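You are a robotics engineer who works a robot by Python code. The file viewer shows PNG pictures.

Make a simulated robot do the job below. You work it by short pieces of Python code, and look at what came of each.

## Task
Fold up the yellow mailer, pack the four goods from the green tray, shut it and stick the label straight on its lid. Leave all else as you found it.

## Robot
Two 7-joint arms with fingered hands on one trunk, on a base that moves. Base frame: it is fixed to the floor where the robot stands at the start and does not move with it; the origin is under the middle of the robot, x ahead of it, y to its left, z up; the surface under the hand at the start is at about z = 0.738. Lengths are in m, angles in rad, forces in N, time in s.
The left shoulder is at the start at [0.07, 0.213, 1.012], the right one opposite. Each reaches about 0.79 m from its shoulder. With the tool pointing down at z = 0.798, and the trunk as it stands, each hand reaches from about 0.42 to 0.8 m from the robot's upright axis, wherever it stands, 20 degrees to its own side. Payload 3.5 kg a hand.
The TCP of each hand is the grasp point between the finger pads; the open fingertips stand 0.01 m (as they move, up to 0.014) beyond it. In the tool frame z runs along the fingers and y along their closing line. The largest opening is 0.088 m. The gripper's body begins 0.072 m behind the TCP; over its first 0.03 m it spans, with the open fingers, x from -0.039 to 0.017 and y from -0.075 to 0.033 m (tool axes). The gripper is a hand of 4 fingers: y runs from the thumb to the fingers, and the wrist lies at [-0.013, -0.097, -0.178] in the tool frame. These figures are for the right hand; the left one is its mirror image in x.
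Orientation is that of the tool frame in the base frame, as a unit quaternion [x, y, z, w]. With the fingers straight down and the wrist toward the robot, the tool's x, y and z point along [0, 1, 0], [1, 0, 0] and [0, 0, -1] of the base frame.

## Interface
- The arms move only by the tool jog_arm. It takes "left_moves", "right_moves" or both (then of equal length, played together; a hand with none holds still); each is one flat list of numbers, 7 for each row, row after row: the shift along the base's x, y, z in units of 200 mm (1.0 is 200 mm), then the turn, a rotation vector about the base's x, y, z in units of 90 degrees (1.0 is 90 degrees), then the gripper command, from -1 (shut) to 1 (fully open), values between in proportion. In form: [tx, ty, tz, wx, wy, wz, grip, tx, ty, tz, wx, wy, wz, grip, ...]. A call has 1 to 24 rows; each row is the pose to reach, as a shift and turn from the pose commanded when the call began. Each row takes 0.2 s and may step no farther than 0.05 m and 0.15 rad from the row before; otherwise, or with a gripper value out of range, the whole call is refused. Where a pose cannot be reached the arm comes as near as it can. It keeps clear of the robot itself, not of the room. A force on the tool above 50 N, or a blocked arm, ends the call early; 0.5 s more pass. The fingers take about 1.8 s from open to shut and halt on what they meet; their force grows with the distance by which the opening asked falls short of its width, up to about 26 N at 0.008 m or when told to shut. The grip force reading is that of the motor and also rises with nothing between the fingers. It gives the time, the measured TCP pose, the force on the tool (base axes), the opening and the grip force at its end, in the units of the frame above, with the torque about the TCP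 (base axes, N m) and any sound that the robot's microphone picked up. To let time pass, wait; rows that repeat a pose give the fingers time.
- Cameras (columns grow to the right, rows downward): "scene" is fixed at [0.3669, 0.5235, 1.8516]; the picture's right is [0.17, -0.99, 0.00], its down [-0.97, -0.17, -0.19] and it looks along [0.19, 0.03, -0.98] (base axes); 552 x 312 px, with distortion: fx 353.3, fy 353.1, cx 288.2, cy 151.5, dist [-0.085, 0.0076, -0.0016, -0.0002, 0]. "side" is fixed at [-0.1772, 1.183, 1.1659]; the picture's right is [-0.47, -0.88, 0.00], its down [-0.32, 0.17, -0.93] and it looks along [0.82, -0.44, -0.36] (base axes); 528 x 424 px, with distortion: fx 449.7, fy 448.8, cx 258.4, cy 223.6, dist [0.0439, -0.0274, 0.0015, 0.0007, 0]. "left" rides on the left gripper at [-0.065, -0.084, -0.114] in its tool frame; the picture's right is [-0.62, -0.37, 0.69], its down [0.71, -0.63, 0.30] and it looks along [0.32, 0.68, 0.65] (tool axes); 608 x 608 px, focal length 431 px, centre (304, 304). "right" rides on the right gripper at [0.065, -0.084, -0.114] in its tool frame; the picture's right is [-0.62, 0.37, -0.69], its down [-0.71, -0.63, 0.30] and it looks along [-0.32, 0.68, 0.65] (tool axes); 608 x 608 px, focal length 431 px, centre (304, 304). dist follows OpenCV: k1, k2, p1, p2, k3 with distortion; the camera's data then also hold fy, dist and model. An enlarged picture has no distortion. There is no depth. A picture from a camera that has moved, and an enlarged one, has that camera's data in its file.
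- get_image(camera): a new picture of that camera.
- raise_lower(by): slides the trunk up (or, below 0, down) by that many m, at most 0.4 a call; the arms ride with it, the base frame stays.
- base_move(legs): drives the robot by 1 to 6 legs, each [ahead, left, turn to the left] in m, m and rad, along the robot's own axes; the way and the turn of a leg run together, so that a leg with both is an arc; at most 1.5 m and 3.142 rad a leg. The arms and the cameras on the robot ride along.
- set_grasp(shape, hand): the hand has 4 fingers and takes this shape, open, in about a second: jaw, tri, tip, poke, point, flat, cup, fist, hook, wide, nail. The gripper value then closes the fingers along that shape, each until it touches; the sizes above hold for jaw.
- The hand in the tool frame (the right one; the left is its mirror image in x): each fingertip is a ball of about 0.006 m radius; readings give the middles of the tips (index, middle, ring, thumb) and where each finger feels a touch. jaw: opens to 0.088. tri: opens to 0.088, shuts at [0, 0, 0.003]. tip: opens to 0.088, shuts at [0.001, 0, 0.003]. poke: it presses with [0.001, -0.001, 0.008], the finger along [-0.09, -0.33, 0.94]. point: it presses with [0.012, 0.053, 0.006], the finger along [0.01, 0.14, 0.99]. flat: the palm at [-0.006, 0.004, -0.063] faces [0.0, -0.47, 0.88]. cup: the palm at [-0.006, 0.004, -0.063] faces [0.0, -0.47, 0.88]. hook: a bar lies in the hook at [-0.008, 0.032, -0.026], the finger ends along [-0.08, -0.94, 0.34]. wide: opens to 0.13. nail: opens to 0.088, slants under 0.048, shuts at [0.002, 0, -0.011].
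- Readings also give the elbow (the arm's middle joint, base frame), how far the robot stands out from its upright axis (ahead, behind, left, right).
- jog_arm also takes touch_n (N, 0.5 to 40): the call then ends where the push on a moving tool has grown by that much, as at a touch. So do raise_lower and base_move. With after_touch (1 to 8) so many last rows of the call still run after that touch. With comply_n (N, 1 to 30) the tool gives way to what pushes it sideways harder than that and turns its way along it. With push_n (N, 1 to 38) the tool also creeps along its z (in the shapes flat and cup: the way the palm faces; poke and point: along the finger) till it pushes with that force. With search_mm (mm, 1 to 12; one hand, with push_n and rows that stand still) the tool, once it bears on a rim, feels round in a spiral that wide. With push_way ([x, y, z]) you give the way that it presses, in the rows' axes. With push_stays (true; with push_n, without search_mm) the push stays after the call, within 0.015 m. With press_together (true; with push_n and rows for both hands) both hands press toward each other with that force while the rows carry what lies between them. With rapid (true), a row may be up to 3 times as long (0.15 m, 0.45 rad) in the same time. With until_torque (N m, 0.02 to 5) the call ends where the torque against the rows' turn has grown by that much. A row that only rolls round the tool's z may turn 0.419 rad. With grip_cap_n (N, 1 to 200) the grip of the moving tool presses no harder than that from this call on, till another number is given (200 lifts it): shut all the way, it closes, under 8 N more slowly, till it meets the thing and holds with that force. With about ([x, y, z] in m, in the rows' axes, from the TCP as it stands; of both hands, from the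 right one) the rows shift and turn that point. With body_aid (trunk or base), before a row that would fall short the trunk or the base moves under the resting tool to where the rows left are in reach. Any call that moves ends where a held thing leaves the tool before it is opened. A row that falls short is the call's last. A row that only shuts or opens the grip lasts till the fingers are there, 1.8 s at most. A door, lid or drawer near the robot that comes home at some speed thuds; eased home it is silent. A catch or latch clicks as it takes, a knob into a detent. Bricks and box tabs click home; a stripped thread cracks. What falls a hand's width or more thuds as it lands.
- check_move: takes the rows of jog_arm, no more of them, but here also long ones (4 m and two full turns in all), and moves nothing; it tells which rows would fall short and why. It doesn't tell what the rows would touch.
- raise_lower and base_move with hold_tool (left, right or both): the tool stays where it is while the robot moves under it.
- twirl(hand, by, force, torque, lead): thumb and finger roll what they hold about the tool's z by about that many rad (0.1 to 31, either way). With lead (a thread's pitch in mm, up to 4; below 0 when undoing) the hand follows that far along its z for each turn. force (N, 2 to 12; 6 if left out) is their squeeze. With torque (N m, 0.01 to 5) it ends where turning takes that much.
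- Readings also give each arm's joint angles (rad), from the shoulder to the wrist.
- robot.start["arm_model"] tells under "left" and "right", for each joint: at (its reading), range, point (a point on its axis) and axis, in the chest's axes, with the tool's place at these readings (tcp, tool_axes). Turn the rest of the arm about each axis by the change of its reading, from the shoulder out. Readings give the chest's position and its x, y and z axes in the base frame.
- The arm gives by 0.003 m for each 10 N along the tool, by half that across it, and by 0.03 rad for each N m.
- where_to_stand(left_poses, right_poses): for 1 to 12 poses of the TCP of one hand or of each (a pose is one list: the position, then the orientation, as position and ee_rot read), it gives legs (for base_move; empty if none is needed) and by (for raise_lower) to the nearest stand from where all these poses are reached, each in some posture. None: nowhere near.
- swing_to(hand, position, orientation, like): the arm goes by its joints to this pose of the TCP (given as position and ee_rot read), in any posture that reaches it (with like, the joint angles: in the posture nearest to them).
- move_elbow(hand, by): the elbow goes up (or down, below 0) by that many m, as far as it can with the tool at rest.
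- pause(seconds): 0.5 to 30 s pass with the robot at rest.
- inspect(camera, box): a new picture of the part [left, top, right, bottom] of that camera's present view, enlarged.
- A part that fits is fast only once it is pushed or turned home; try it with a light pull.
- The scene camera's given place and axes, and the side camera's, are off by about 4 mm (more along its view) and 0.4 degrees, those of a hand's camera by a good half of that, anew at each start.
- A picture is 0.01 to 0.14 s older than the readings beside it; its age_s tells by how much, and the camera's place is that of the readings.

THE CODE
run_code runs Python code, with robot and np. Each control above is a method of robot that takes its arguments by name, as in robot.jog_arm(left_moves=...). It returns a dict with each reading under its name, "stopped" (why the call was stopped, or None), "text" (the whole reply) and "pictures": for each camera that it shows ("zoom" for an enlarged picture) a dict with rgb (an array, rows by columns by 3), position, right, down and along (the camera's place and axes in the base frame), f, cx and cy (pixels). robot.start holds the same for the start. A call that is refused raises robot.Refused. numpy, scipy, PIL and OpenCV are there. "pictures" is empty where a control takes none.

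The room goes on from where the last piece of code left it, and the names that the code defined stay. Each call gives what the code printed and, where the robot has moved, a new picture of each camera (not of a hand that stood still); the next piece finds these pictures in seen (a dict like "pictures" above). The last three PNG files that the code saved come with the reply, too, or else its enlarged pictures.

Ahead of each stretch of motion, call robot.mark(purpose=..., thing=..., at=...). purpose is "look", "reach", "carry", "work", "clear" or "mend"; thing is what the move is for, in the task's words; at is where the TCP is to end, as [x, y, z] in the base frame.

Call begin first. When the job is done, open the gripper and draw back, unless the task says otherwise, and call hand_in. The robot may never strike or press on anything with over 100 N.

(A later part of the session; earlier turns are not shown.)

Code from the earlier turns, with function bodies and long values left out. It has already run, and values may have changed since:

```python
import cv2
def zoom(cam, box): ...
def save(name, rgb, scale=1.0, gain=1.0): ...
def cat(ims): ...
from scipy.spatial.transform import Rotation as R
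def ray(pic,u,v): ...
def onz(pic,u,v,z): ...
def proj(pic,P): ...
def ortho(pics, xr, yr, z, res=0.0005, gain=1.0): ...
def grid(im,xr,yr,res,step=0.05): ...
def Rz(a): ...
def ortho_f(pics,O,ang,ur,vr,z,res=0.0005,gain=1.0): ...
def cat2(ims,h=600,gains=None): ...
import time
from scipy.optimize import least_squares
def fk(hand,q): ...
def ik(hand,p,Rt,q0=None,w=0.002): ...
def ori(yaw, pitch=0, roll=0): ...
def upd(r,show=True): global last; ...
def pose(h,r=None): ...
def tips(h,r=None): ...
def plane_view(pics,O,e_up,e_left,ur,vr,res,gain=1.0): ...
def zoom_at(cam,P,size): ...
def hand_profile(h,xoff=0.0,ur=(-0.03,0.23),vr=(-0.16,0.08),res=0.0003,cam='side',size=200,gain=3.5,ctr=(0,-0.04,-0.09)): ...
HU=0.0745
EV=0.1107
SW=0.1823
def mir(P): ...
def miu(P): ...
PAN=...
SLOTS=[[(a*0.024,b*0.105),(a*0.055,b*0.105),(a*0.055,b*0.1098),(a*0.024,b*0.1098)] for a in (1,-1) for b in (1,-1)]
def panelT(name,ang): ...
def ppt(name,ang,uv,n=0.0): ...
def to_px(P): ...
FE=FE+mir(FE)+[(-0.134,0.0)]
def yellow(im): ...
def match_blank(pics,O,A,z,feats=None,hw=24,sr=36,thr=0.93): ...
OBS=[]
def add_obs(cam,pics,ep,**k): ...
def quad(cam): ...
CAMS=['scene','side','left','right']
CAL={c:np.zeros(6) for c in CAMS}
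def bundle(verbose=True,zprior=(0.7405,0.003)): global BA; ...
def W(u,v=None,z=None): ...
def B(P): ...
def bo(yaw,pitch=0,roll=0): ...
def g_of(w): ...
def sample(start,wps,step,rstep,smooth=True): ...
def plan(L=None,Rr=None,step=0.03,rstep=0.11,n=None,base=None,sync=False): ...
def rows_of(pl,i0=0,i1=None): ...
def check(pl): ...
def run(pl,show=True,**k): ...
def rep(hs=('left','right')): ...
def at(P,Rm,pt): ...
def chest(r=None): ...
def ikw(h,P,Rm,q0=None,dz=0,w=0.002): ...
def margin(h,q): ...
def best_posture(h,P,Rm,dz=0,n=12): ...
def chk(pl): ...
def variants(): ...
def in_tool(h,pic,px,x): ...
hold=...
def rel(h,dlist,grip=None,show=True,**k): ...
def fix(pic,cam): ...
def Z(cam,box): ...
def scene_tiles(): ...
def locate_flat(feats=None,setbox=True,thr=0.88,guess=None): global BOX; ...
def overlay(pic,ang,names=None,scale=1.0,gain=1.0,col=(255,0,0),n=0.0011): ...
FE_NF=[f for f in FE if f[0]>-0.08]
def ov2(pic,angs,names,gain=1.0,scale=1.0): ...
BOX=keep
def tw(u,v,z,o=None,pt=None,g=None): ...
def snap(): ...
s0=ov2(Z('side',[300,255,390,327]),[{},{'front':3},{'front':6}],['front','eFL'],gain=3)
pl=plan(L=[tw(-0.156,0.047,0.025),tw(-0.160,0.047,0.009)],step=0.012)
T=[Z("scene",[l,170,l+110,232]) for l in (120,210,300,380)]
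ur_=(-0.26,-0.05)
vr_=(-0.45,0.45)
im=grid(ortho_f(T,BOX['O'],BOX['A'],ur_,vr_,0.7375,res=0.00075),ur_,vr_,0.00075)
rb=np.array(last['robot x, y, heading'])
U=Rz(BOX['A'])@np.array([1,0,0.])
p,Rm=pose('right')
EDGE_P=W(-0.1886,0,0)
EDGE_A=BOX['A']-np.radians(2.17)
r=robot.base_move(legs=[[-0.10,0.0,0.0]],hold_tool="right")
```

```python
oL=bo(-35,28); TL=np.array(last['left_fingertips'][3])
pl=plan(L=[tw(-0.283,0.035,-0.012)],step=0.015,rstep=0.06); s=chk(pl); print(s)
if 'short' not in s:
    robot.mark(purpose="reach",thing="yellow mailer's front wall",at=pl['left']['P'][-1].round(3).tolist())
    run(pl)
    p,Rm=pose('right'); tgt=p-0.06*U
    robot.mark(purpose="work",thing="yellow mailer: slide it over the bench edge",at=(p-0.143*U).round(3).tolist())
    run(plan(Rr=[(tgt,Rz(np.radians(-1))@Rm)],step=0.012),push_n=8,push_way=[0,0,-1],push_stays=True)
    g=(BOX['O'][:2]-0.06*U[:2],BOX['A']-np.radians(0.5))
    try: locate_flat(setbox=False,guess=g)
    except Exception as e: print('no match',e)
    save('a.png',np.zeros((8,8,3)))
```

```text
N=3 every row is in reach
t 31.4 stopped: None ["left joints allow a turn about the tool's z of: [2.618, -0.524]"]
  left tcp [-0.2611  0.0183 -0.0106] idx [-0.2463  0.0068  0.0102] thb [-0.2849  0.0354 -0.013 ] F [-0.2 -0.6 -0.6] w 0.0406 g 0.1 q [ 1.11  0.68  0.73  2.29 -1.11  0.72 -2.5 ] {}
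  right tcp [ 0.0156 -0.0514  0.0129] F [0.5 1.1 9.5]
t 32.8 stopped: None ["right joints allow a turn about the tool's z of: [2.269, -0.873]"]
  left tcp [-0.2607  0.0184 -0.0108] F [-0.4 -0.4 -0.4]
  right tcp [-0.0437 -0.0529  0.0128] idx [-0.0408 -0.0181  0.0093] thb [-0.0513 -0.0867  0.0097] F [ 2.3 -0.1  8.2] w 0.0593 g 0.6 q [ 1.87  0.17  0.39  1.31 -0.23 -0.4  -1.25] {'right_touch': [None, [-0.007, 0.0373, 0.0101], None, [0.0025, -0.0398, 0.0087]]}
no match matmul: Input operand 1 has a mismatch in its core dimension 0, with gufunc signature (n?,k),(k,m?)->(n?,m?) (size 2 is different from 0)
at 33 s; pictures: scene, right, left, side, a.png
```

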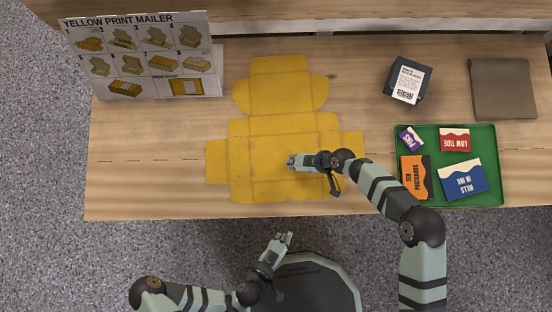

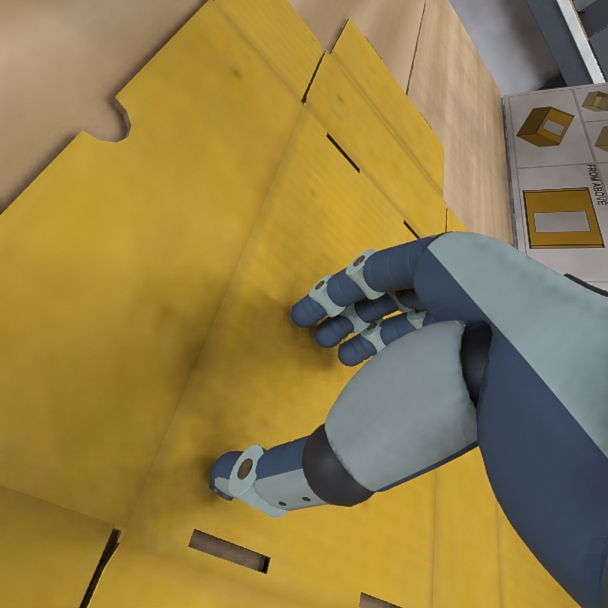

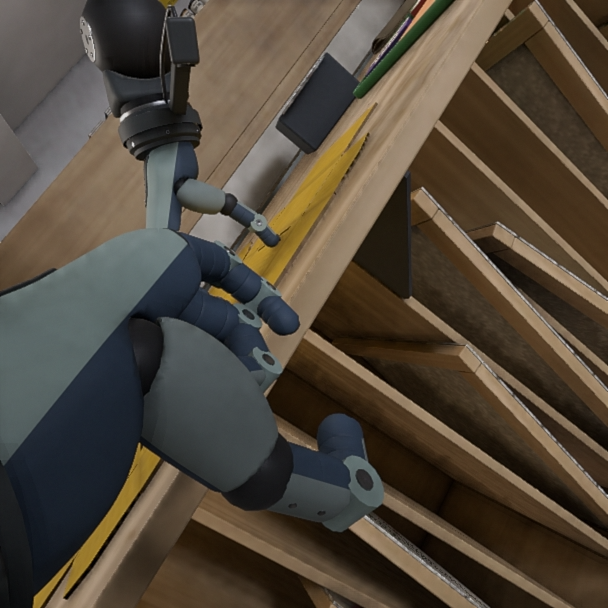

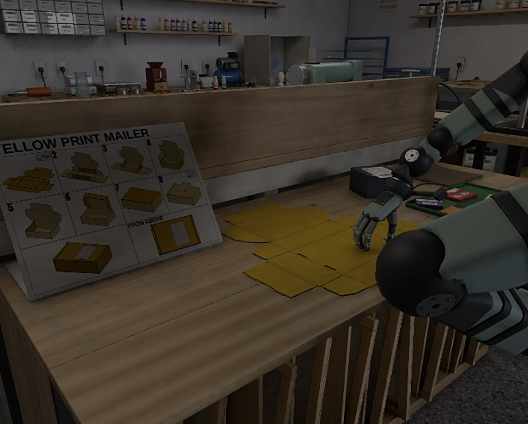

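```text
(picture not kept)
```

```python
locate_flat()
IL=np.array(last['left_fingertips'][0]); IR=np.array([-0.002,0.036,0.0035])
oL=bo(-8,-7); oR=bo(6,-7)
pL=at(W(0.088,0.222,0.012),oL,IL); pR=at(W(0.088,-0.218,0.012),oR,IR)
p,Rm=pose('right'); pl_,Rl=pose('left')
pl=plan(L=[(pl_+[0,0,0.04]+U*0.01,bo(-35,22)),(W(-0.10,0.12,0.05),bo(-25,5)),(pL+[0,0,0.02]-0.02*U,oL),(pL,oL)],Rr=[(p+[0,0,0.02],Rm),(W(0.0,-0.15,0.045),bo(35,-3)),(pR+[0,0,0.015],oR),(pR,oR)],step=0.035)
s=chk(pl); print(s)
if 'short' not in s:
    robot.mark(purpose="mend",thing="yellow mailer: back edges of the side flaps",at=pR.round(3).tolist())
    run(pl)
    save('a.png',cat2([overlay(Z('left',[100,150,608,608]),{}),overlay(Z('right',[0,150,508,608]),{})],500))
```

```text
blank [0.5534 0.5649] 14.58 n 29 res 0.17 moved [-0.0001 -0.    ] -0.0
N=13 every row is in reach
t 36.6 stopped: None ["left joints allow a turn about the tool's z of: [0.349, -0.698]", "right joints allow a turn about the tool's z of: [1.047, -0.873]"]
  left tcp [0.0618 0.2264 0.0071] idx [0.0887 0.2217 0.0133] thb [0.0367 0.2299 0.0221] F [0.6 0.  0.3] w 0.0406 g 0.0 q [ 1.65  0.24  0.67  0.73  0.45 -0.36 -0.84] {}
  right tcp [ 0.0483 -0.2213  0.0146] idx [ 0.0812 -0.2122  0.0067] thb [ 0.0125 -0.2252  0.0159] F [-0.7 -0.1  2.4] w 0.0593 g 0.2 q [ 1.88  0.28  0.38  1.19  0.3  -0.17 -0.44] {'right_touch': [None, [-0.009, 0.0357, 0.0105], None, None]}
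at 37 s; pictures: scene, right, left, side, a.png
```

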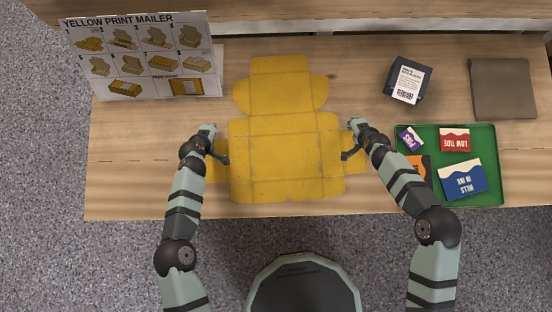

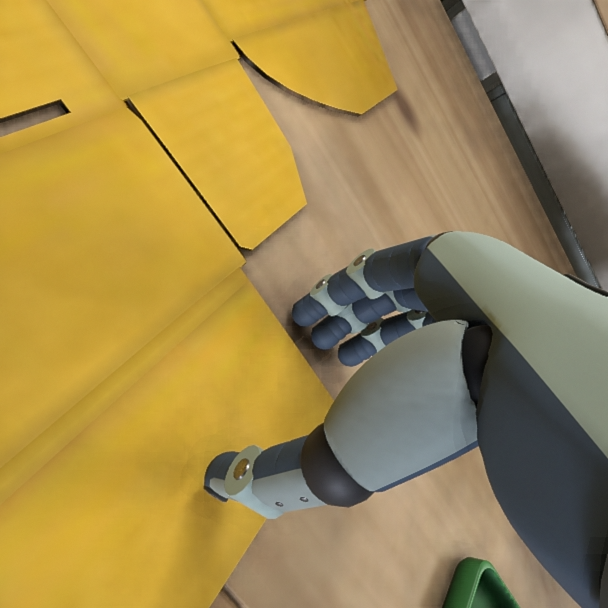

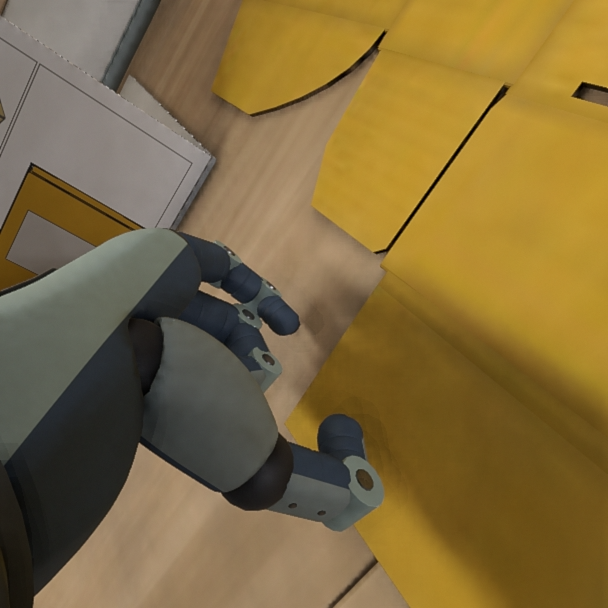

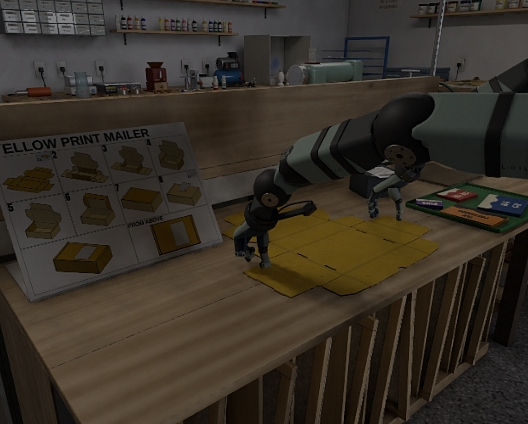

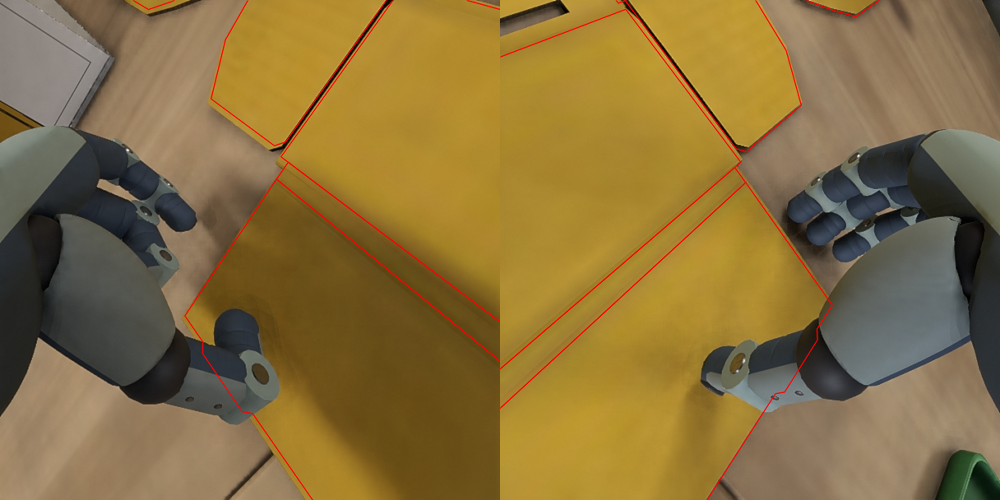

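```python
robot.mark(purpose="work",thing="yellow mailer: slide it over the bench edge",at=(pose('right')[0]-0.157*U).round(3).tolist())
rel('left',[(-0.001*k,0,-0.002*k) for k in range(1,6)],touch_n=2.0)
tl=B(tips('left')[0]); tr=B(tips('right')[0])
dl=0.134+tl[0]-0.0745; dr=0.151+tr[0]-0.0747
pl_,Rl=pose('left'); p,Rm=pose('right')
pl=plan(L=[(pl_-(tl[0]-0.0745)*U,Rl),(pl_-dl*U,Rl)],Rr=[(p-(tr[0]-0.0747)*U,Rm),(p-dr*U,Rm)],step=0.012,sync=True); print(chk(pl))
try: run(pl,push_n=2.5,push_way=[0,0,-1])
except robot.Refused as e: print('refused',e)
```

```text
t 38.3 stopped: stopped in row 5 (left hand): the force on the tool changed by as much as was asked; the commanded pose now lies on the row's line, as far along as the tool got ["left joints allow a turn about the tool's z of: [0.349, -0.698]", "stopped in row 5 (left hand): the force on the tool changed by as much as was asked; the commanded pose now lies on the row's line, as far along as the tool got"]
  left tcp [ 0.0584  0.2274 -0.0015] idx [0.0853 0.2227 0.0047] thb [0.0334 0.2309 0.0135] F [ 0.5 -0.5  0.8] w 0.0406 g 0.0 q [ 1.64  0.25  0.67  0.75  0.44 -0.34 -0.84] {'left_touch': [[-0.0038, 0.0241, -0.0047], None, None, None]}
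  right tcp [ 0.0484 -0.2208  0.0148] F [ 0.1 -0.1  1.6]
N=14 every row is in reach
t 41.6 stopped: None ["left joints allow a turn about the tool's z of: [1.92, -1.745]", "right joints allow a turn about the tool's z of: [4.189, -3.84]"]
  left tcp [-0.0878  0.2265 -0.001 ] idx [-0.0609  0.2219  0.0053] thb [-0.1129  0.2301  0.0139] F [1.8 0.1 4.1] w 0.0406 g 0.0 q [ 1.94  0.62  0.61  1.71  0.45  0.2  -0.76] {'left_touch': [[-0.0028, 0.0239, -0.0039], None, None, None]}
  right tcp [-0.1099 -0.2206  0.015 ] idx [-0.0748 -0.2119  0.0076] thb [-0.1471 -0.2246  0.0164] F [1.1 0.9 2. ] w 0.0601 g 0.1 q [ 2.16  0.44  0.31  1.99  0.33  0.32 -0.34] {'right_touch': [[0.0049, 0.0354, 0.0087], None, None, None]}
at 42 s; pictures: scene, right, left, side
```

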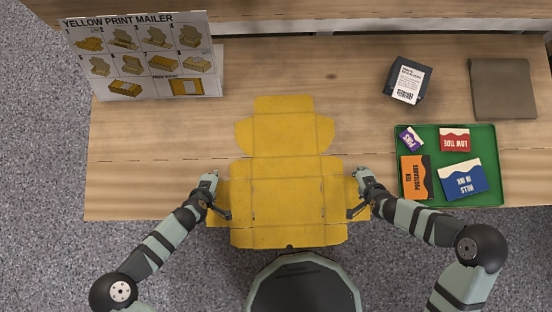

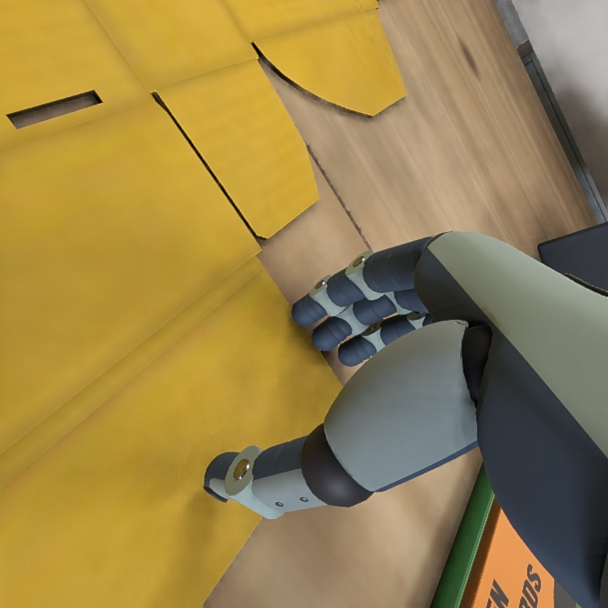

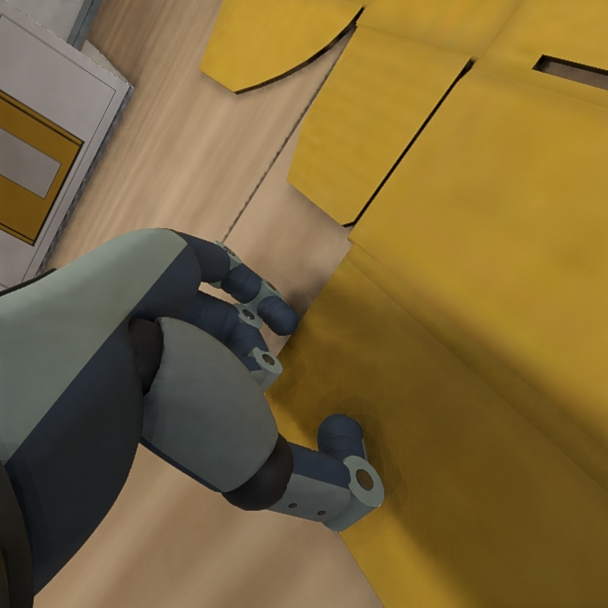

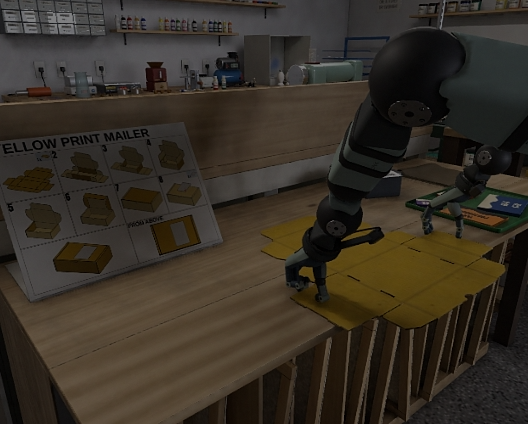

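```python
REG=[BA['bp'][0].copy(),BA['bp'][1].copy()]
def fix(pic,cam):
    C=np.array([pic['right'],pic['down'],pic['along']]).T; cal=CAL[cam]
    p=np.array(pic['position'])+C@cal[:3]; C=C@R.from_rotvec(cal[3:]).as_matrix()
    if cam in('scene','side'):
        b0,b1=REG; Rr=Rz(b1[2]-b0[2]); p=Rr@(p-np.r_[b0[:2],0])+np.r_[b1[:2],0]; C=Rr@C
    return dict(pic,position=p,right=C[:,0],down=C[:,1],along=C[:,2])
def scene_boxes(): return [[l,t,l+92,t+52] for l in (195,282) for t in (85,125,165,205)]
def scene_tiles(): return [Z("scene",b) for b in scene_boxes()]
locate_flat(guess=(BOX['O'][:2]-0.1425*U[:2],BOX['A']-np.radians(2.1)))
add_obs('right',quad('right'),2,thr=0.88,O=BOX['O'],A=BOX['A']); add_obs('left',quad('left'),2,thr=0.88,O=BOX['O'],A=BOX['A'])
add_obs('scene',[zoom('scene',b) for b in scene_boxes()],3,thr=0.88,O=BOX['O']+[0.007,0.003,0],A=BOX['A']-0.01)
add_obs('side',[zoom("side",[l,t,l+100,t+80]) for l in (250,330,410) for t in (205,265)],3,thr=0.88,O=BOX['O']+[0.004,-0.005,0],A=BOX['A']-0.01)
import inspect as _i
def bundle(verbose=True,zprior=(0.7398,0.0005)):
    global BA
    eps=sorted(set(o['ep'] for o in OBS))
    def un(x): return {c:x[6*i:6*i+6] for i,c in enumerate(CAMS)}, x[24],x[25],{e:x[26+3*i:29+3*i] for i,e in enumerate(eps)}
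    grp={}
    for o in OBS: grp.setdefault((o['cam'],o['ep'],tuple(o['p'])),[]).append(o)
    G=[(k[0],k[1],v[0]['C'],v[0]['p'],np.array([o['f'] for o in v]),np.array([o['d'] for o in v])) for k,v in grp.items()]
    def f(x,det=False):
        cal,z,s,bp=un(x); out=[]; dd=[]
        for cam,ep,C,p,F,d in G:
            P=np.c_[F*s,np.zeros(len(F))]@Rz(bp[ep][2]).T+np.r_[bp[ep][:2],z]
            C2=C@R.from_rotvec(cal[cam][3:]).as_matrix(); Q=(P-p-C@cal[cam][:3])@C2
            e=(Q[:,:2]/Q[:,2:]-d)*Q[:,2:]; m=np.median(e,0)
            out.append(((e-m)/0.0005).ravel()); out.append(m/0.0006); dd.append((cam,ep,len(F),(m*1000).round(1).tolist()))
        if det: return dd
        for c in CAMS:
            out.append(cal[c]/(np.array([.004,.004,.008,.007,.007,.007]) if c in('scene','side') else np.array([.0023,.0023,.004,.004,.004,.004])))
        out.append([(z-zprior[0])/zprior[1],(s-1)/0.01]); out.append((bp[1]-bp[0])/np.array([.006,.006,.008]))
        return np.concatenate(out)
    x0=np.r_[np.concatenate([CAL[c] for c in CAMS]),BA['z'],BA['s'],np.concatenate([BA['bp'].get(e,np.r_[BOX['O'][:2],BOX['A']]) for e in eps])]
    s=least_squares(f,x0,loss='soft_l1',x_scale=0.003); cal,z,sc,bp=un(s.x); BA=dict(cal=cal,z=z,s=sc,bp=bp); CAL.update(cal)
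    print('z',round(z,4),'scale',round(sc,4),{e:(b[:2].round(4),float(round(np.degrees(b[2]),2))) for e,b in bp.items()})
    for c in CAMS: print(c,(cal[c][:3]*1000).round(1),np.degrees(cal[c][3:]).round(2))
    print(f(s.x,True))
bundle()
REG=[BA['bp'][3].copy(),BA['bp'][2].copy()]
BOX=dict(O=np.r_[BA['bp'][2][:2],0.7375],A=BA['bp'][2][2])
print('edge',B(EDGE_P),np.degrees(EDGE_A-BOX['A']),'robot',B(np.r_[last['robot x, y, heading'][:2],0]),B(tips('left')[0]),B(tips('right')[0]))
save('a.png',cat2([overlay(Z('left',[200,0,608,408]),{}),overlay(Z('right',[0,0,408,408]),{})],500))
```

```text
blank [0.4159 0.5317] 12.9 n 33 res 0.29 moved [-0.1414  0.0025] -1.68
right 2 6 [-0.  -0.3]
left 2 6 [-3.6 -0.9]
scene 3 33 [2.7 0.7]
side 3 12 [ 4.2 -1.6]
z 0.7398 scale 0.9977 {0: (array([0.5488, 0.5611]), 16.93), 1: (array([0.5424, 0.5604]), 17.67), 2: (array([0.4169, 0.532 ]), 13.1), 3: (array([0.4198, 0.5332]), 12.12)}
scene [1.3 7.9 2.1] [0.09 0.05 0.15]
side [-2.   1.9 -2.7] [-0.09 -0.05 -0.02]
left [-0.4  2.2 -3.4] [ 0.04 -0.12 -0.01]
right [-0.6 -0.1 -1.9] [ 0.08  0.03 -0.07]
[('scene', 0, 32, [0.1, -0.0]), ('left', 0, 18, [-0.1, -0.1]), ('side', 0, 15, [0.1, 0.0]), ('right', 1, 8, [0.2, -0.2]), ('left', 1, 2, [-0.0, 1.1]), ('right', 1, 10, [-0.0, 1.5]), ('left', 1, 4, [0.0, -0.2]), ('right', 1, 9, [-0.0, -0.1]), ('left', 1, 12, [0.6, 0.4]), ('right', 2, 6, [-0.1, -0.3]), ('left', 2, 6, [-0.4, -0.7]), ('scene', 3, 33, [-0.0, 0.1]), ('side', 3, 12, [-0.1, 0.0])]
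edge [-0.0481 -0.0037  0.0005] -0.6903669860469583 robot [-0.4729 -0.0508 -0.7375] [0.0738 0.2213 0.0058] [ 0.071  -0.2127  0.0081]
at 42 s; pictures: a.png
```

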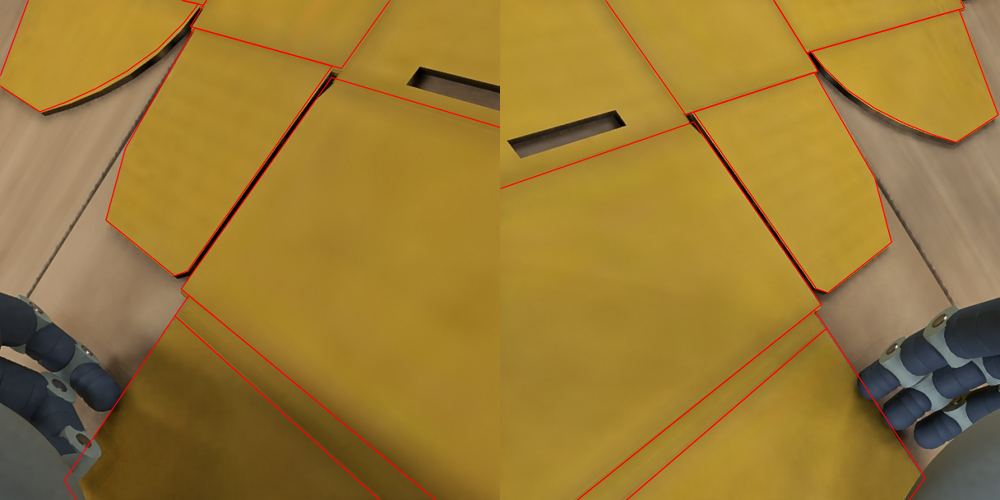

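```python
def caps(a,b,r,r2=None):
    a=np.array(a,float); b=np.array(b,float); r2=r if r2 is None else r2; n=max(2,int(np.linalg.norm(b-a)/(0.7*min(r,r2)))+1)
    t=np.linspace(0,1,n)[:,None]; return np.c_[a+(b-a)*t,r+(r2-r)*t]
def elbow2(a,b,l1,l2,out):
    a=np.array(a);b=np.array(b); d=np.linalg.norm(b-a); e=(b-a)/d; x=np.clip((d*d+l1*l1-l2*l2)/(2*d),-l1,l1); h=np.sqrt(max(l1*l1-x*x,0))
    n=np.array(out,float); n-=e*(n@e); n/=np.linalg.norm(n); return a+e*x+n*h
def hand_model(h,ft=None,shape=None):
    ft=np.array(last[h+'_fingertips'] if ft is None else ft,float).copy(); shape=shape or last[h+'_shape']
    if h=='left': ft[:,0]*=-1
    S={}
    ax=np.array([0,0.605,0.796]); wc=np.array([-0.013,-0.097,-0.178]); rc=wc+ax*0.088; e2=np.cross(ax,[1,0,0])
    S['wrist']=np.vstack([np.r_[wc,0.045][None],caps(wc,rc-ax*0.015,0.033)]+[np.r_[rc+0.030*(np.cos(a)*np.array([1,0,0])+np.sin(a)*e2),0.015][None] for a in np.linspace(0,2*np.pi,14,endpoint=False)])
    S['palm']=np.vstack([caps((x,-0.035,-0.095),(x,0.022,-0.066),0.016,0.011) for x in (-0.027,-0.011,0.005)])
    S['cam']=np.vstack([caps((0.068,-0.090,-0.120),(0.072,-0.099,-0.129),0.018),caps((0.02,-0.06,-0.125),(0.07,-0.095,-0.128),0.008)])
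    tb=np.array([0.0,-0.028,-0.085]); t=ft[3]
    if shape=='nail' and t[2]<-0.004:
        ip=t+np.array([0,-0.0165,-0.007])
    else:
        d=t-tb; d/=np.linalg.norm(d); ip=t-0.019*d+np.array([0,-0.003 if t[1]>-0.045 else 0,0])
    mcp=elbow2(tb,ip,0.040,0.031,(0,-1,0))
    S['thumb']=np.vstack([caps(tb,mcp,0.015,0.011),caps(mcp,ip,0.008),caps(ip,t,0.0078,0.006)])
    for i,(nm,k) in enumerate((('index',(0.008,0.026,-0.064)),('middle',(-0.010,0.028,-0.064)),('ring',(-0.027,0.026,-0.066)))):
        k=np.array(k); t=ft[i]
        if t[2]<-0.025: pip=np.array([k[0],0.029,-0.024]); dip=np.array([t[0],0.005,-0.024])
        else:
            pip=elbow2(k,t,0.038,0.039 if np.linalg.norm(t-k)>0.066 else 0.036,(0,1,0)); dip=elbow2(pip,t,0.022,0.018,(0,1,0.3))
        S[nm]=np.vstack([caps(k,pip,0.009,0.008),caps(pip,dip,0.0078),caps(dip,t,0.0075,0.006)])
    if h=='left':
        for v in S.values(): v[:,0]*=-1
    return S
def place(S,p,Rm): return {k:np.c_[v[:,:3]@Rm.T+p,v[:,3]] for k,v in S.items()}
def draw_hand(im,pic,SW_,col=(0,255,0)):
    im=np.ascontiguousarray(im)
    for k,v in SW_.items():
        uv=proj(pic,v[:,:3]); zz=(v[:,:3]-pic['position'])@pic['along']
        for (u,w),z,r in zip(uv,zz,v[:,3]):
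            if z>0.03: cv2.circle(im,(int(u),int(w)),int(r/z*pic['f']),col,1)
    return im
def seg_dist(P,poly):
    a=poly; b=np.roll(poly,-1,0); d=b-a; t=np.clip(((P[:,None]-a)*d).sum(2)/np.maximum((d*d).sum(1),1e-12),0,1)
    dist=np.linalg.norm(P[:,None]-(a+t[...,None]*d),axis=2).min(1)
    c=((a[:,1]>P[:,None,1])!=(b[:,1]>P[:,None,1]))&(P[:,None,0]<d[:,0]*(P[:,None,1]-a[:,1])/np.where(np.abs(d[:,1])<1e-12,1e-12,d[:,1])+a[:,0])
    return np.where(c.sum(1)%2==1,0,dist)
def clear(SW_,ang,other=None,top=4,skip=()):
    out=[]
    for k,v in SW_.items():
        Pb=B(v[:,:3])-[0,0,0.0011]
        for nm in PAN:
            if (k,nm) in skip or nm in skip: continue
            Rp,tp=panelT(nm,ang); L=(Pb-tp)@Rp; d=np.hypot(seg_dist(L[:,:2],np.array(PAN[nm][3])),L[:,2])-v[:,3]-0.0011
            out.append((d.min(),k,nm))
        e=(v[:,:3]-EDGE_P)@np.array([np.cos(EDGE_A),np.sin(EDGE_A),0]); hz=v[:,2]-0.7375
        if 'bench' not in skip: out.append(((np.hypot(np.minimum(e,0),np.maximum(hz,0))-v[:,3]).min(),k,'bench'))
        if other is not None:
            for k2,w in other.items(): out.append(((np.linalg.norm(v[:,None,:3]-w[None,:,:3],axis=2)-v[:,None,3]-w[None,:,3]).min(),k,'o-'+k2))
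    out.sort(); return ' '.join('%s/%s %.0f'%(k,n,d*1000) for d,k,n in out[:top])
HL=place(hand_model('left'),*pose('left')); HR=place(hand_model('right'),*pose('right'))
a=Z('side',[270,185,440,321]); b=Z('scene',[325,160,425,226])
save('a.png',cat2([draw_hand(np.clip(a['rgb']*3.,0,255).astype(np.uint8),a,HL),draw_hand(b['rgb'].copy(),b,HR)],560))
```

```text
at 42 s; pictures: a.png
```

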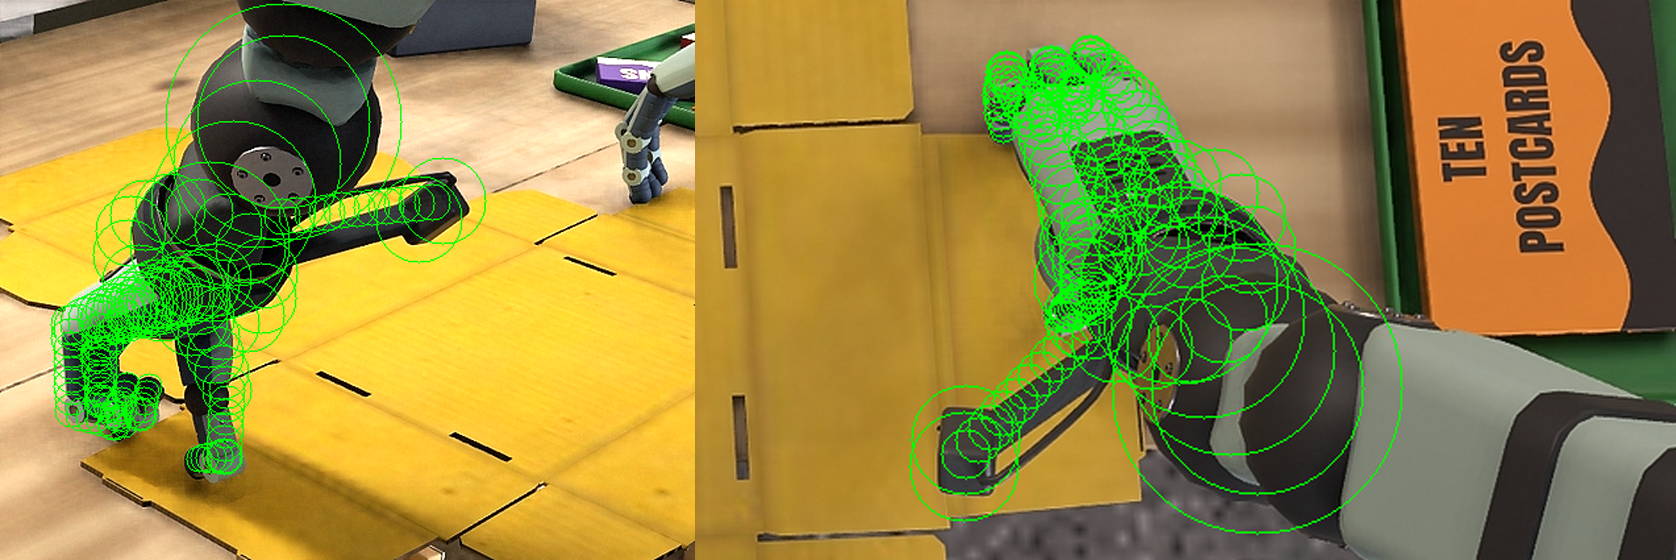

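```python
_hm=hand_model
def hand_model(h,ft=None,shape=None):
    S=_hm(h,ft,shape); w=S['wrist']; w[0,3]=0.040; w[-14:,3]=0.0105; w[1:-14,3]=0.029; return S
def jaw_tips(h,w):
    y=w/2+0.006; ft=np.array([[0.005,y,0.0035],[-0.009,y,0.003],[-0.023,y,0.0003],[0,-y,0.003]])
    if h=='left': ft[:,0]*=-1
    return ft
TL=np.array([-0.0008,-0.0273,-0.0108])
oR=bo(75,0); pR=W(0.035,-0.01,0.012); HRh=place(hand_model('right',jaw_tips('right',0.004)),pR,oR)
def arcF(th,r,off=0.0072):
    a=np.radians(th); return np.array([-HU-r*np.cos(a)-off*np.sin(a),0.0011+r*np.sin(a)-off*np.cos(a)])
ML=hand_model('left')
for th,yaw,pit in [(0,-35,28),(30,-32,26),(60,-28,22),(90,-25,20),(110,-25,20),(125,-25,20)]:
    u,z=arcF(th,0.060); o=bo(yaw,pit); print(th,clear(place(ML,*tw(u,0.03,z,o)[:2]),{'front':th},HRh))
print(clear(HRh,{'front':125},skip=('base','bench')))
oL=bo(-35,28); pl_,Rl=pose('left'); p,Rm=pose('right')
pl=plan(L=[(pl_+[0,0,0.025],Rl),(W(-0.06,0.15,0.05),bo(-30,10)),tw(-0.155,0.05,0.035,bo(-38,25)),tw(-0.162,0.03,0.012)],Rr=[(p+[0,0,0.02],Rm,g_of(0.06)),(W(0.04,-0.12,0.05),bo(45,0),g_of(0.03)),(pR+[0,0,0.02],oR,g_of(0.006)),(pR+[0,0,0.012],oR)],step=0.03)
s=chk(pl); print(s)
if 'short' not in s:
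    robot.mark(purpose="reach",thing="yellow mailer's front wall",at=pl['left']['P'][-1].round(3).tolist())
    run(pl)
```

```text
0 thumb/front -1 index/front 10 middle/front 11 ring/front 11
30 thumb/front -1 middle/front 18 ring/front 22 index/front 26
60 thumb/front -1 middle/front 18 ring/front 23 index/front 33
90 thumb/front -0 middle/front 16 ring/front 21 index/front 33
110 thumb/front 0 index/o-palm 13 middle/front 16 ring/front 21
125 index/o-palm -0 thumb/front 0 index/o-index 11 ring/o-index 15
ring/back 11 middle/back 22 index/back 34 thumb/back 35
N=12 every row is in reach
t 45.2 stopped: None ["left joints allow a turn about the tool's z of: [2.618, -0.349]", "right joints allow a turn about the tool's z of: [2.094, -1.745]"]
  left tcp [-0.1371  0.0139  0.0142] idx [-0.1223  0.0025  0.035 ] thb [-0.1611  0.0309  0.0118] F [-0.2 -0.3  0.5] w 0.0406 g 0.1 q [ 1.07  0.75  0.78  2.42 -1.11  0.73 -2.63] {}
  right tcp [ 0.0346 -0.0088  0.0228] idx [0.0323 0.0013 0.0197] thb [ 0.0322 -0.0185  0.0209] F [-0.2  0.1  0. ] w 0.0056 g 0.1 q [ 1.98  0.13  0.46  1.61 -0.12 -0.16 -1.16] {}
at 45 s; pictures: scene, right, left, side
```

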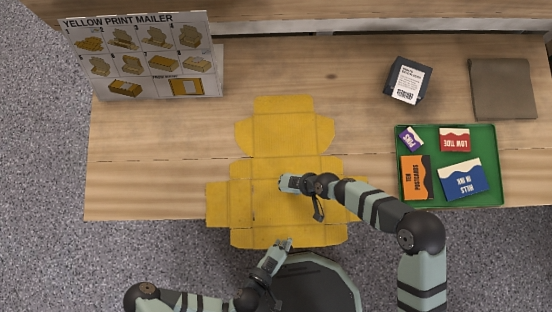

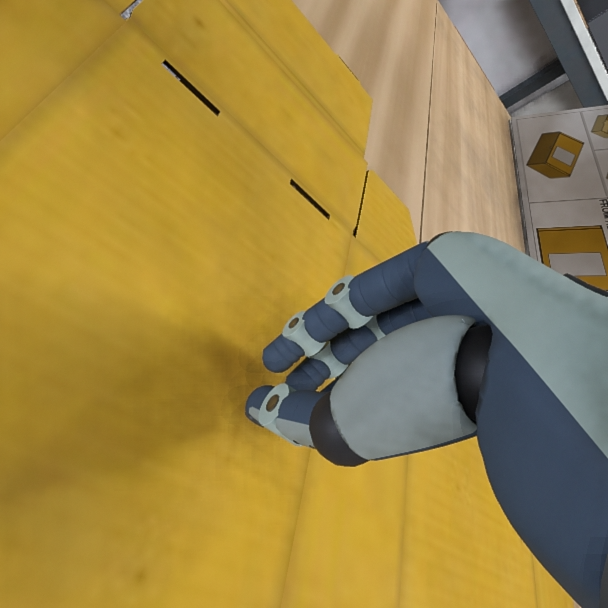

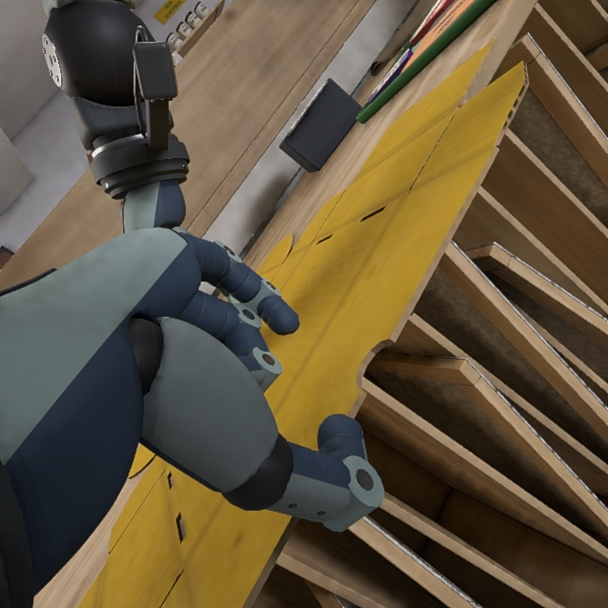

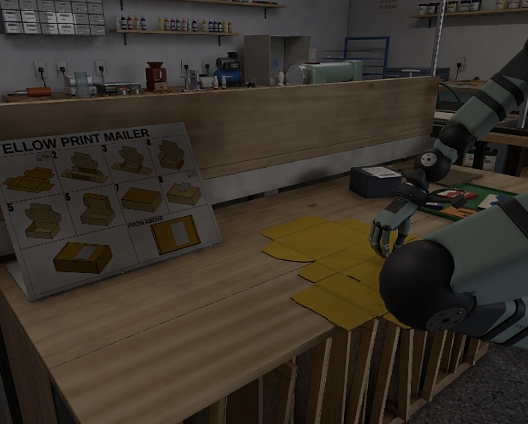

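```python
robot.mark(purpose="reach",thing="yellow mailer's front wall",at=W(-0.113,0.013,-0.007).round(3).tolist())
run(plan(L=[tw(-0.157,0.03,-0.010),tw(-0.1365,0.03,-0.0095)],Rr=[(pR+[0,0,0.0035],oR)],step=0.014),show=False)
robot.mark(purpose="work",thing="yellow mailer: hold the base down",at=pR.round(3).tolist())
hold('right',16,n=4)
wps=[]
for th,r_,v,yaw,pit in [(10,0.061,0.03,-35,27),(22,0.060,0.033,-34,26),(35,0.058,0.037,-33,25),(50,0.057,0.041,-32,23),(65,0.057,0.045,-30,21),(80,0.057,0.048,-28,19),(92,0.057,0.05,-27,17)]:
    u,z=arcF(th,r_); wps.append(tw(u,v,z,bo(yaw,pit)))
pl=plan(L=wps,step=0.011); s=chk(pl); print(s)
def still(pl,n=3):
    return {h:dict(d,P=np.vstack([d['P']]+[d['P'][-1:]]*n),R=np.concatenate([d['R']]+[d['R'][-1:]]*n),G=np.r_[d['G'],[d['G'][-1]]*n]) for h,d in pl.items()}
def mf(h): return (np.array(last[h+'_mean force'])@Rz(BOX['A'])).round(2) if h+'_mean force' in last else None
if 'short' not in s:
    robot.mark(purpose="work",thing="yellow mailer: fold the front wall up",at=pl['left']['P'][-1].round(3).tolist())
    run(still(pl,3)); print(mf('left'))
    FE_MID=[f for f in FE if f[0]>-0.07]
    T=locate_flat(FE_MID,setbox=False)
```

```text
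t 47.4 stopped: None ["right joints allow a turn about the tool's z of: [2.094, -1.745]"]
  left tcp [-0.1125  0.0131 -0.0056] F [ 0.4 -1.4 -0.7]
  right tcp [ 0.0366 -0.0102  0.0138] idx [ 0.0344 -0.0001  0.0108] thb [ 0.0342 -0.0199  0.0117] F [-1.5 -2.9 18. ] w 0.0068 g 0.1 q [ 1.95  0.12  0.45  1.59 -0.14 -0.14 -1.18] {'right_touch': [[0.0091, 0.0084, 0.0103], None, None, [0.0028, -0.0134, 0.0107]]}
N=9 every row is in reach
t 50.3 stopped: None ["left joints allow a turn about the tool's z of: [2.793, 0.0]"]
  left tcp [-0.0553  0.0396  0.0553] idx [-0.0359  0.0287  0.0723] thb [-0.0824  0.0512  0.0579] F [-3.  -0.1 -2.8] w 0.042 g 0.0 q [ 1.78  0.68  0.81  2.35  0.06  0.92 -1.21] {'left_touch': [None, None, None, [0.0003, -0.0225, -0.0093]]}
  right tcp [ 0.0409 -0.0086  0.0132] F [ 2.5  1.1 14.4]
[-4.29 -0.67 -2.78]
blank [0.4233 0.5409] 8.12 n 22 res 0.29 moved [0.0082 0.0073] -4.98
at 50 s; pictures: scene, right, left, side, 280_zoom.png, 281_zoom.png, 282_zoom.png
```

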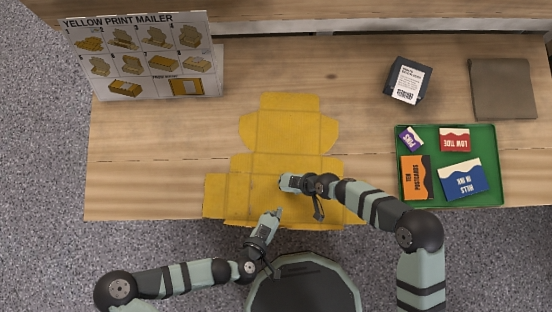

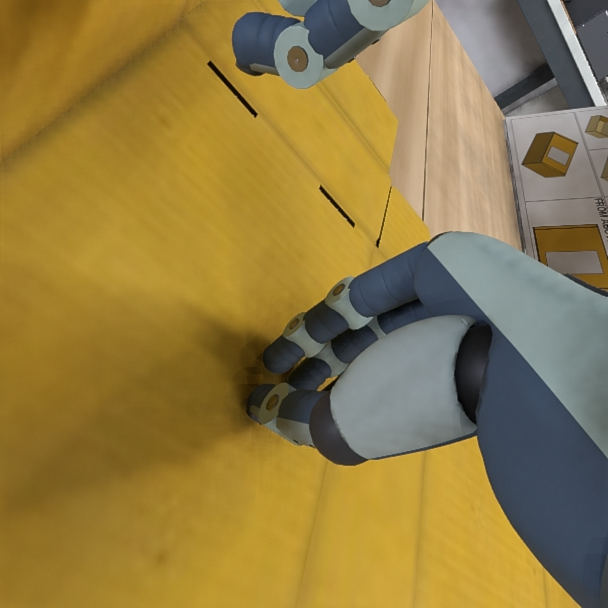

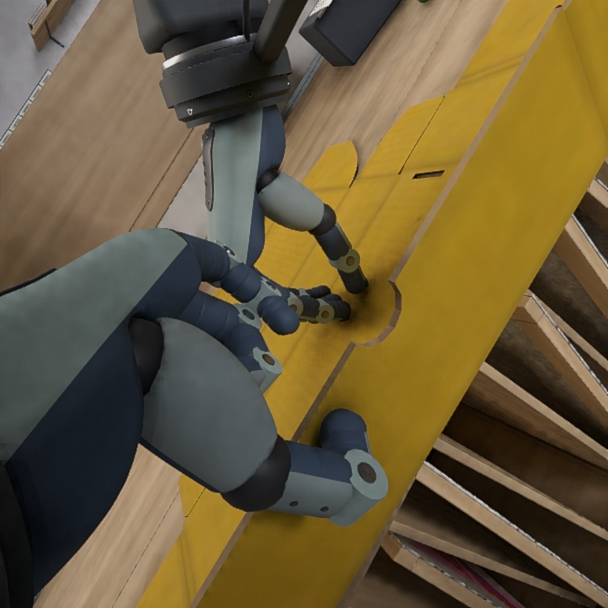

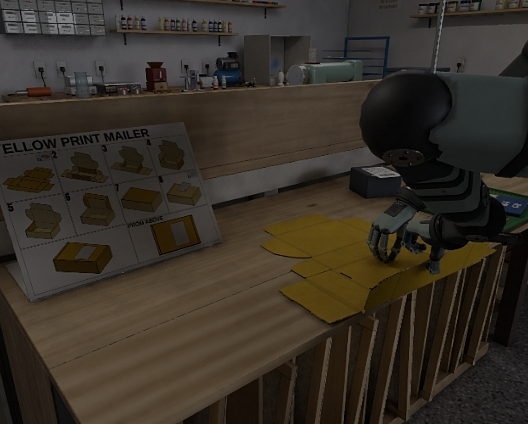

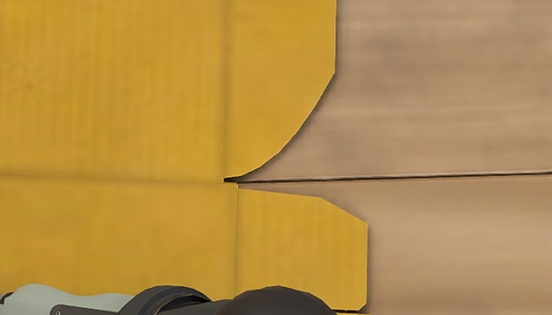

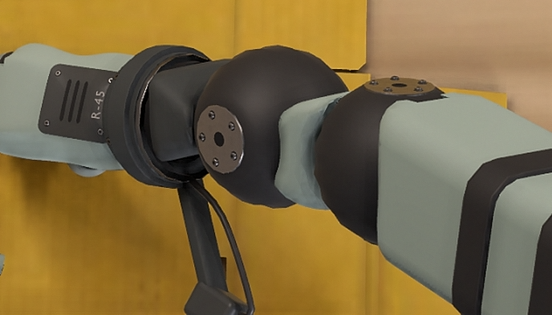

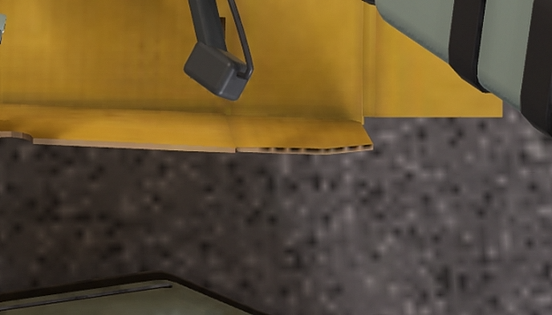

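```python
from scipy.ndimage import map_coordinates
ANG={}
HINGES={'base':[0,1,2,3],'front':[len(PAN['front'][3])-1],'back':[1,3],'lid':[0,1,2,3]}
def edge_samples(nm):
    P=np.array(PAN[nm][3]); out=[]; par,hp,ax,_=PAN[nm]
    for i in range(len(P)):
        a,b=P[i],P[(i+1)%len(P)]; m=(a+b)/2
        if nm in('base','lid','back'): continue
        if par is not None:
            e=np.array(ax,float); n=np.array([-e[1],e[0]])
            if abs((a-hp)@n)<1e-4 and abs((b-hp)@n)<1e-4: continue
        if nm=='front' and abs(abs(m[1])-EV)<1e-4: continue
        if nm[0]=='o' and abs(abs(m[1])-SW)<1e-4: continue
        if nm[0]=='r' : continue
        k=max(1,int(np.linalg.norm(b-a)/0.007)); out+=[a+(b-a)*(j+0.5)/k for j in range(k)]
    if nm=='base':
        for s in SLOTS:
            s=np.array(s)
            for i in range(4):
                a,b=s[i],s[(i+1)%4]; k=max(1,int(np.linalg.norm(b-a)/0.007)); out+=[a+(b-a)*(j+0.5)/k for j in range(k)]
    return np.array(out)
ES={k:edge_samples(k) for k in PAN}; ES={k:v for k,v in ES.items() if len(v)}
def arm_spheres():
    c,C=chest(); out=[]
    for h in('left','right'):
        pts=fk(h,np.array(last[h+'_joint angles']))[2]@C.T+c
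        out+=[caps(pts[1],pts[3],0.06),caps(pts[3],pts[4],0.055,0.045),caps(pts[4],pts[5],0.042)]
        H=place(hand_model(h),*pose(h)); out+=[(v[::2],k,h)[0]+[0,0,0,0.002] for k,v in H.items() if k!='cam']
    return np.vstack(out)
def views(cams=('scene','side','left','right')):
    V=[]
    for cam in cams:
        if cam=='scene':
            u,v=proj(fix(seen['scene'],'scene'),W(0.03,0,0.04))[0]; pic=Z(cam,[u-95,np.clip(v-62,0,200),u+95,np.clip(v-62,0,200)+108])
        elif cam=='side':
            u,v=proj(fix(seen['side'],'side'),W(0.0,0,0.07))[0]; l=np.clip(u-115,0,298); pic=Z(cam,[l,v-95,l+230,v+90])
        else: pic=Z(cam,[0,0,608,608])
        f=cv2.GaussianBlur(pic['rgb'],(0,0),0.6).astype(np.float32)+1; m=((f[...,1]-f[...,2])/(f[...,1]+f[...,2])>0.33)&(f[...,0]>f[...,1])&(f[...,0]>(18 if cam=='side' else 45))
        m=m.astype(np.uint8); sd=cv2.distanceTransform(m,cv2.DIST_L2,5)+cv2.distanceTransform(1-m,cv2.DIST_L2,5)-0.5
        V.append(dict(cam=cam,pic=pic,dt=sd))
    return V
def world_pts(nm,ang,uv,n,bx):
    return (ppt(nm,ang,uv,n)*BA['s']+[0,0,0.0011])@Rz(bx[2]).T+[bx[0],bx[1],0.7375]
def visible(V,ang,bx,names,SP):
    out=[]
    for v in V:
        pic=v['pic']; c=np.array(pic['position']); cb=((c-[bx[0],bx[1],0.7386])@Rz(bx[2]))/BA['s']; H,Wd=v['dt'].shape; lst=[]
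        for nm in names:
            if nm not in ES: continue
            Rp,tp=panelT(nm,ang); n=0.0011*np.sign(((cb-tp)@Rp)[2]); Pb=ppt(nm,ang,ES[nm],n); Pw=world_pts(nm,ang,ES[nm],n,bx)
            uv=proj(pic,Pw); ok=(uv[:,0]>4)&(uv[:,0]<Wd-5)&(uv[:,1]>4)&(uv[:,1]<H-5)&((Pw-c)@pic['along']>0.03)
            for o in PAN:
                if o==nm: continue
                Ro,to=panelT(o,ang); a=(Pb-to)@Ro; b=(cb-to)@Ro; t=a[:,2]/(a[:,2]-b[2]+1e-12); X=a+(b-a)*t[:,None]
                ok&=~((t>0)&(t<1)&(np.abs(a[:,2])>0.0015)&(seg_dist(X[:,:2],np.array(PAN[o][3]))<0.001))
            d=c-Pw; L=np.linalg.norm(d,axis=1); d/=L[:,None]; S=SP[np.linalg.norm(SP[:,:3]-c,axis=1)>SP[:,3]+0.004]
            r=S[None,:,:3]-Pw[:,None]; t=np.clip((r*d[:,None]).sum(2),0,L[:,None]); ok&=((np.linalg.norm(r-t[...,None]*d[:,None],axis=2)-S[None,:,3])>0).all(1)
            if ok.any(): lst.append((nm,ES[nm][ok],n))
        out.append(lst)
    return out
def resid(V,vis,ang,bx):
    out=[np.zeros(0)]
    for v,lst in zip(V,vis):
        pic=v['pic']
        for nm,uv,n in lst:
            P=world_pts(nm,ang,uv,n,bx); px=proj(pic,P); z=(P-pic['position'])@pic['along']
            out.append(map_coordinates(v['dt'],[px[:,1],px[:,0]],order=1,mode='nearest')*z/pic['f']*1000)
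    return np.concatenate(out)
def fit(free=(),pose_=True,scan=None,cams=('scene','side','left','right'),V=None,names=None,show=True,h=430):
    global BOX,LASTV
    V=LASTV=V or views(cams); SP=arm_spheres(); bx=np.r_[BOX['O'][:2],BOX['A']]; ang=dict(ANG); names=names or list(PAN); free=list(free)
    def sub(k): 
        s=[k]
        for n_ in PAN:
            if PAN[n_][0] in s: s.append(n_)
        return s
    for k,rng in (scan or {}).items():
        best=[]
        for a in rng:
            a2=dict(ang,**{k:a}); r=resid(V,visible(V,a2,bx,sub(k),SP),a2,bx); best.append((np.minimum(r,3).sum()+3*8)/(len(r)+8))
        ang[k]=float(rng[int(np.argmin(best))])
    for fs in (3,1.2,0.7):
        vis=visible(V,ang,bx,names,SP)
        def f(x): return np.r_[resid(V,vis,dict(ang,**{k:ang.get(k,0)+x[3+i] for i,k in enumerate(free)}),bx+(x[:3]*[0.001,0.001,0.01] if pose_ else 0)),x*0.02]
        s=least_squares(f,np.zeros(3+len(free)),loss='cauchy',f_scale=fs,max_nfev=25,diff_step=None,jac=lambda x:np.stack([(f(x+e*0.25)-f(x-e*0.25))/0.5 for e in np.eye(len(x))],1))
        if pose_: bx=bx+s.x[:3]*[0.001,0.001,0.01]
        for i,k in enumerate(free): ang[k]=ang.get(k,0)+s.x[3+i]
    mv=B([bx[0],bx[1],0.7375])[:2]; dA=np.degrees(bx[2]-BOX['A']); BOX=dict(O=np.array([bx[0],bx[1],0.7375]),A=bx[2]); ANG.update(ang)
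    print('box',bx[:2].round(4),round(np.degrees(bx[2]),2),'moved',(mv*1000).round(1),round(dA,2),{k:round(float(v),1) for k,v in ANG.items()},'med',np.median(s.fun).round(2),'n',len(s.fun))
    if show: showfit(V,vis,h)
def showfit(V,vis=None,h=430):
    bx=np.r_[BOX['O'][:2],BOX['A']]; vis=vis or visible(V,ANG,bx,list(PAN),arm_spheres()); ims=[]
    for v,lst in zip(V,vis):
        pic=v['pic']; im=np.clip(pic['rgb']*(2.8 if v['cam']=='side' else 1.15),0,255).astype(np.uint8); s=h/im.shape[0]; im=cv2.resize(im,None,fx=s,fy=s,interpolation=cv2.INTER_CUBIC)
        for nm,uv,n in lst:
            for q in (proj(pic,world_pts(nm,ANG,uv,n,bx))+0.5)*s-0.5: cv2.circle(im,(int(q[0]*16),int(q[1]*16)),18,(255,0,0),-1,cv2.LINE_AA,4)
        ims.append(im[:h])
    if len(ims)==4:
        a=np.hstack(ims[:2]); b=np.hstack(ims[2:]); w=max(a.shape[1],b.shape[1]); pad=lambda x:np.pad(x,((0,0),(0,w-x.shape[1]),(0,0)))
        save('fit.png',np.vstack([pad(a),pad(b)]))
    else: save('fit.png',np.hstack(ims))
locate_flat(FE_MID); t0=time.time()
fit(['front','eFL','eFR'],scan={'front':np.arange(50,100,3.)}); print(time.time()-t0)
print(B(tips('left')[3]),B(tips('right')[[0,3]]),'edge',B(EDGE_P),np.degrees(EDGE_A-BOX['A']))
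```

```text
blank [0.4232 0.5409] 8.12 n 21 res 0.27 moved [0.0082 0.0073] -4.99
box [0.4238 0.541 ] 8.17 moved [ 0.5 -0. ] 0.05 {'front': 76.6, 'eFL': -0.1, 'eFR': -0.8} med 0.61 n 633
13.675006866455078
[-0.0946  0.0359  0.0579] [[ 0.0304 -0.0031  0.0102]
 [ 0.0316 -0.0221  0.0109]] edge [-0.0557 -0.0158  0.0005] 4.246691102903744
at 50 s; pictures: fit.png
```

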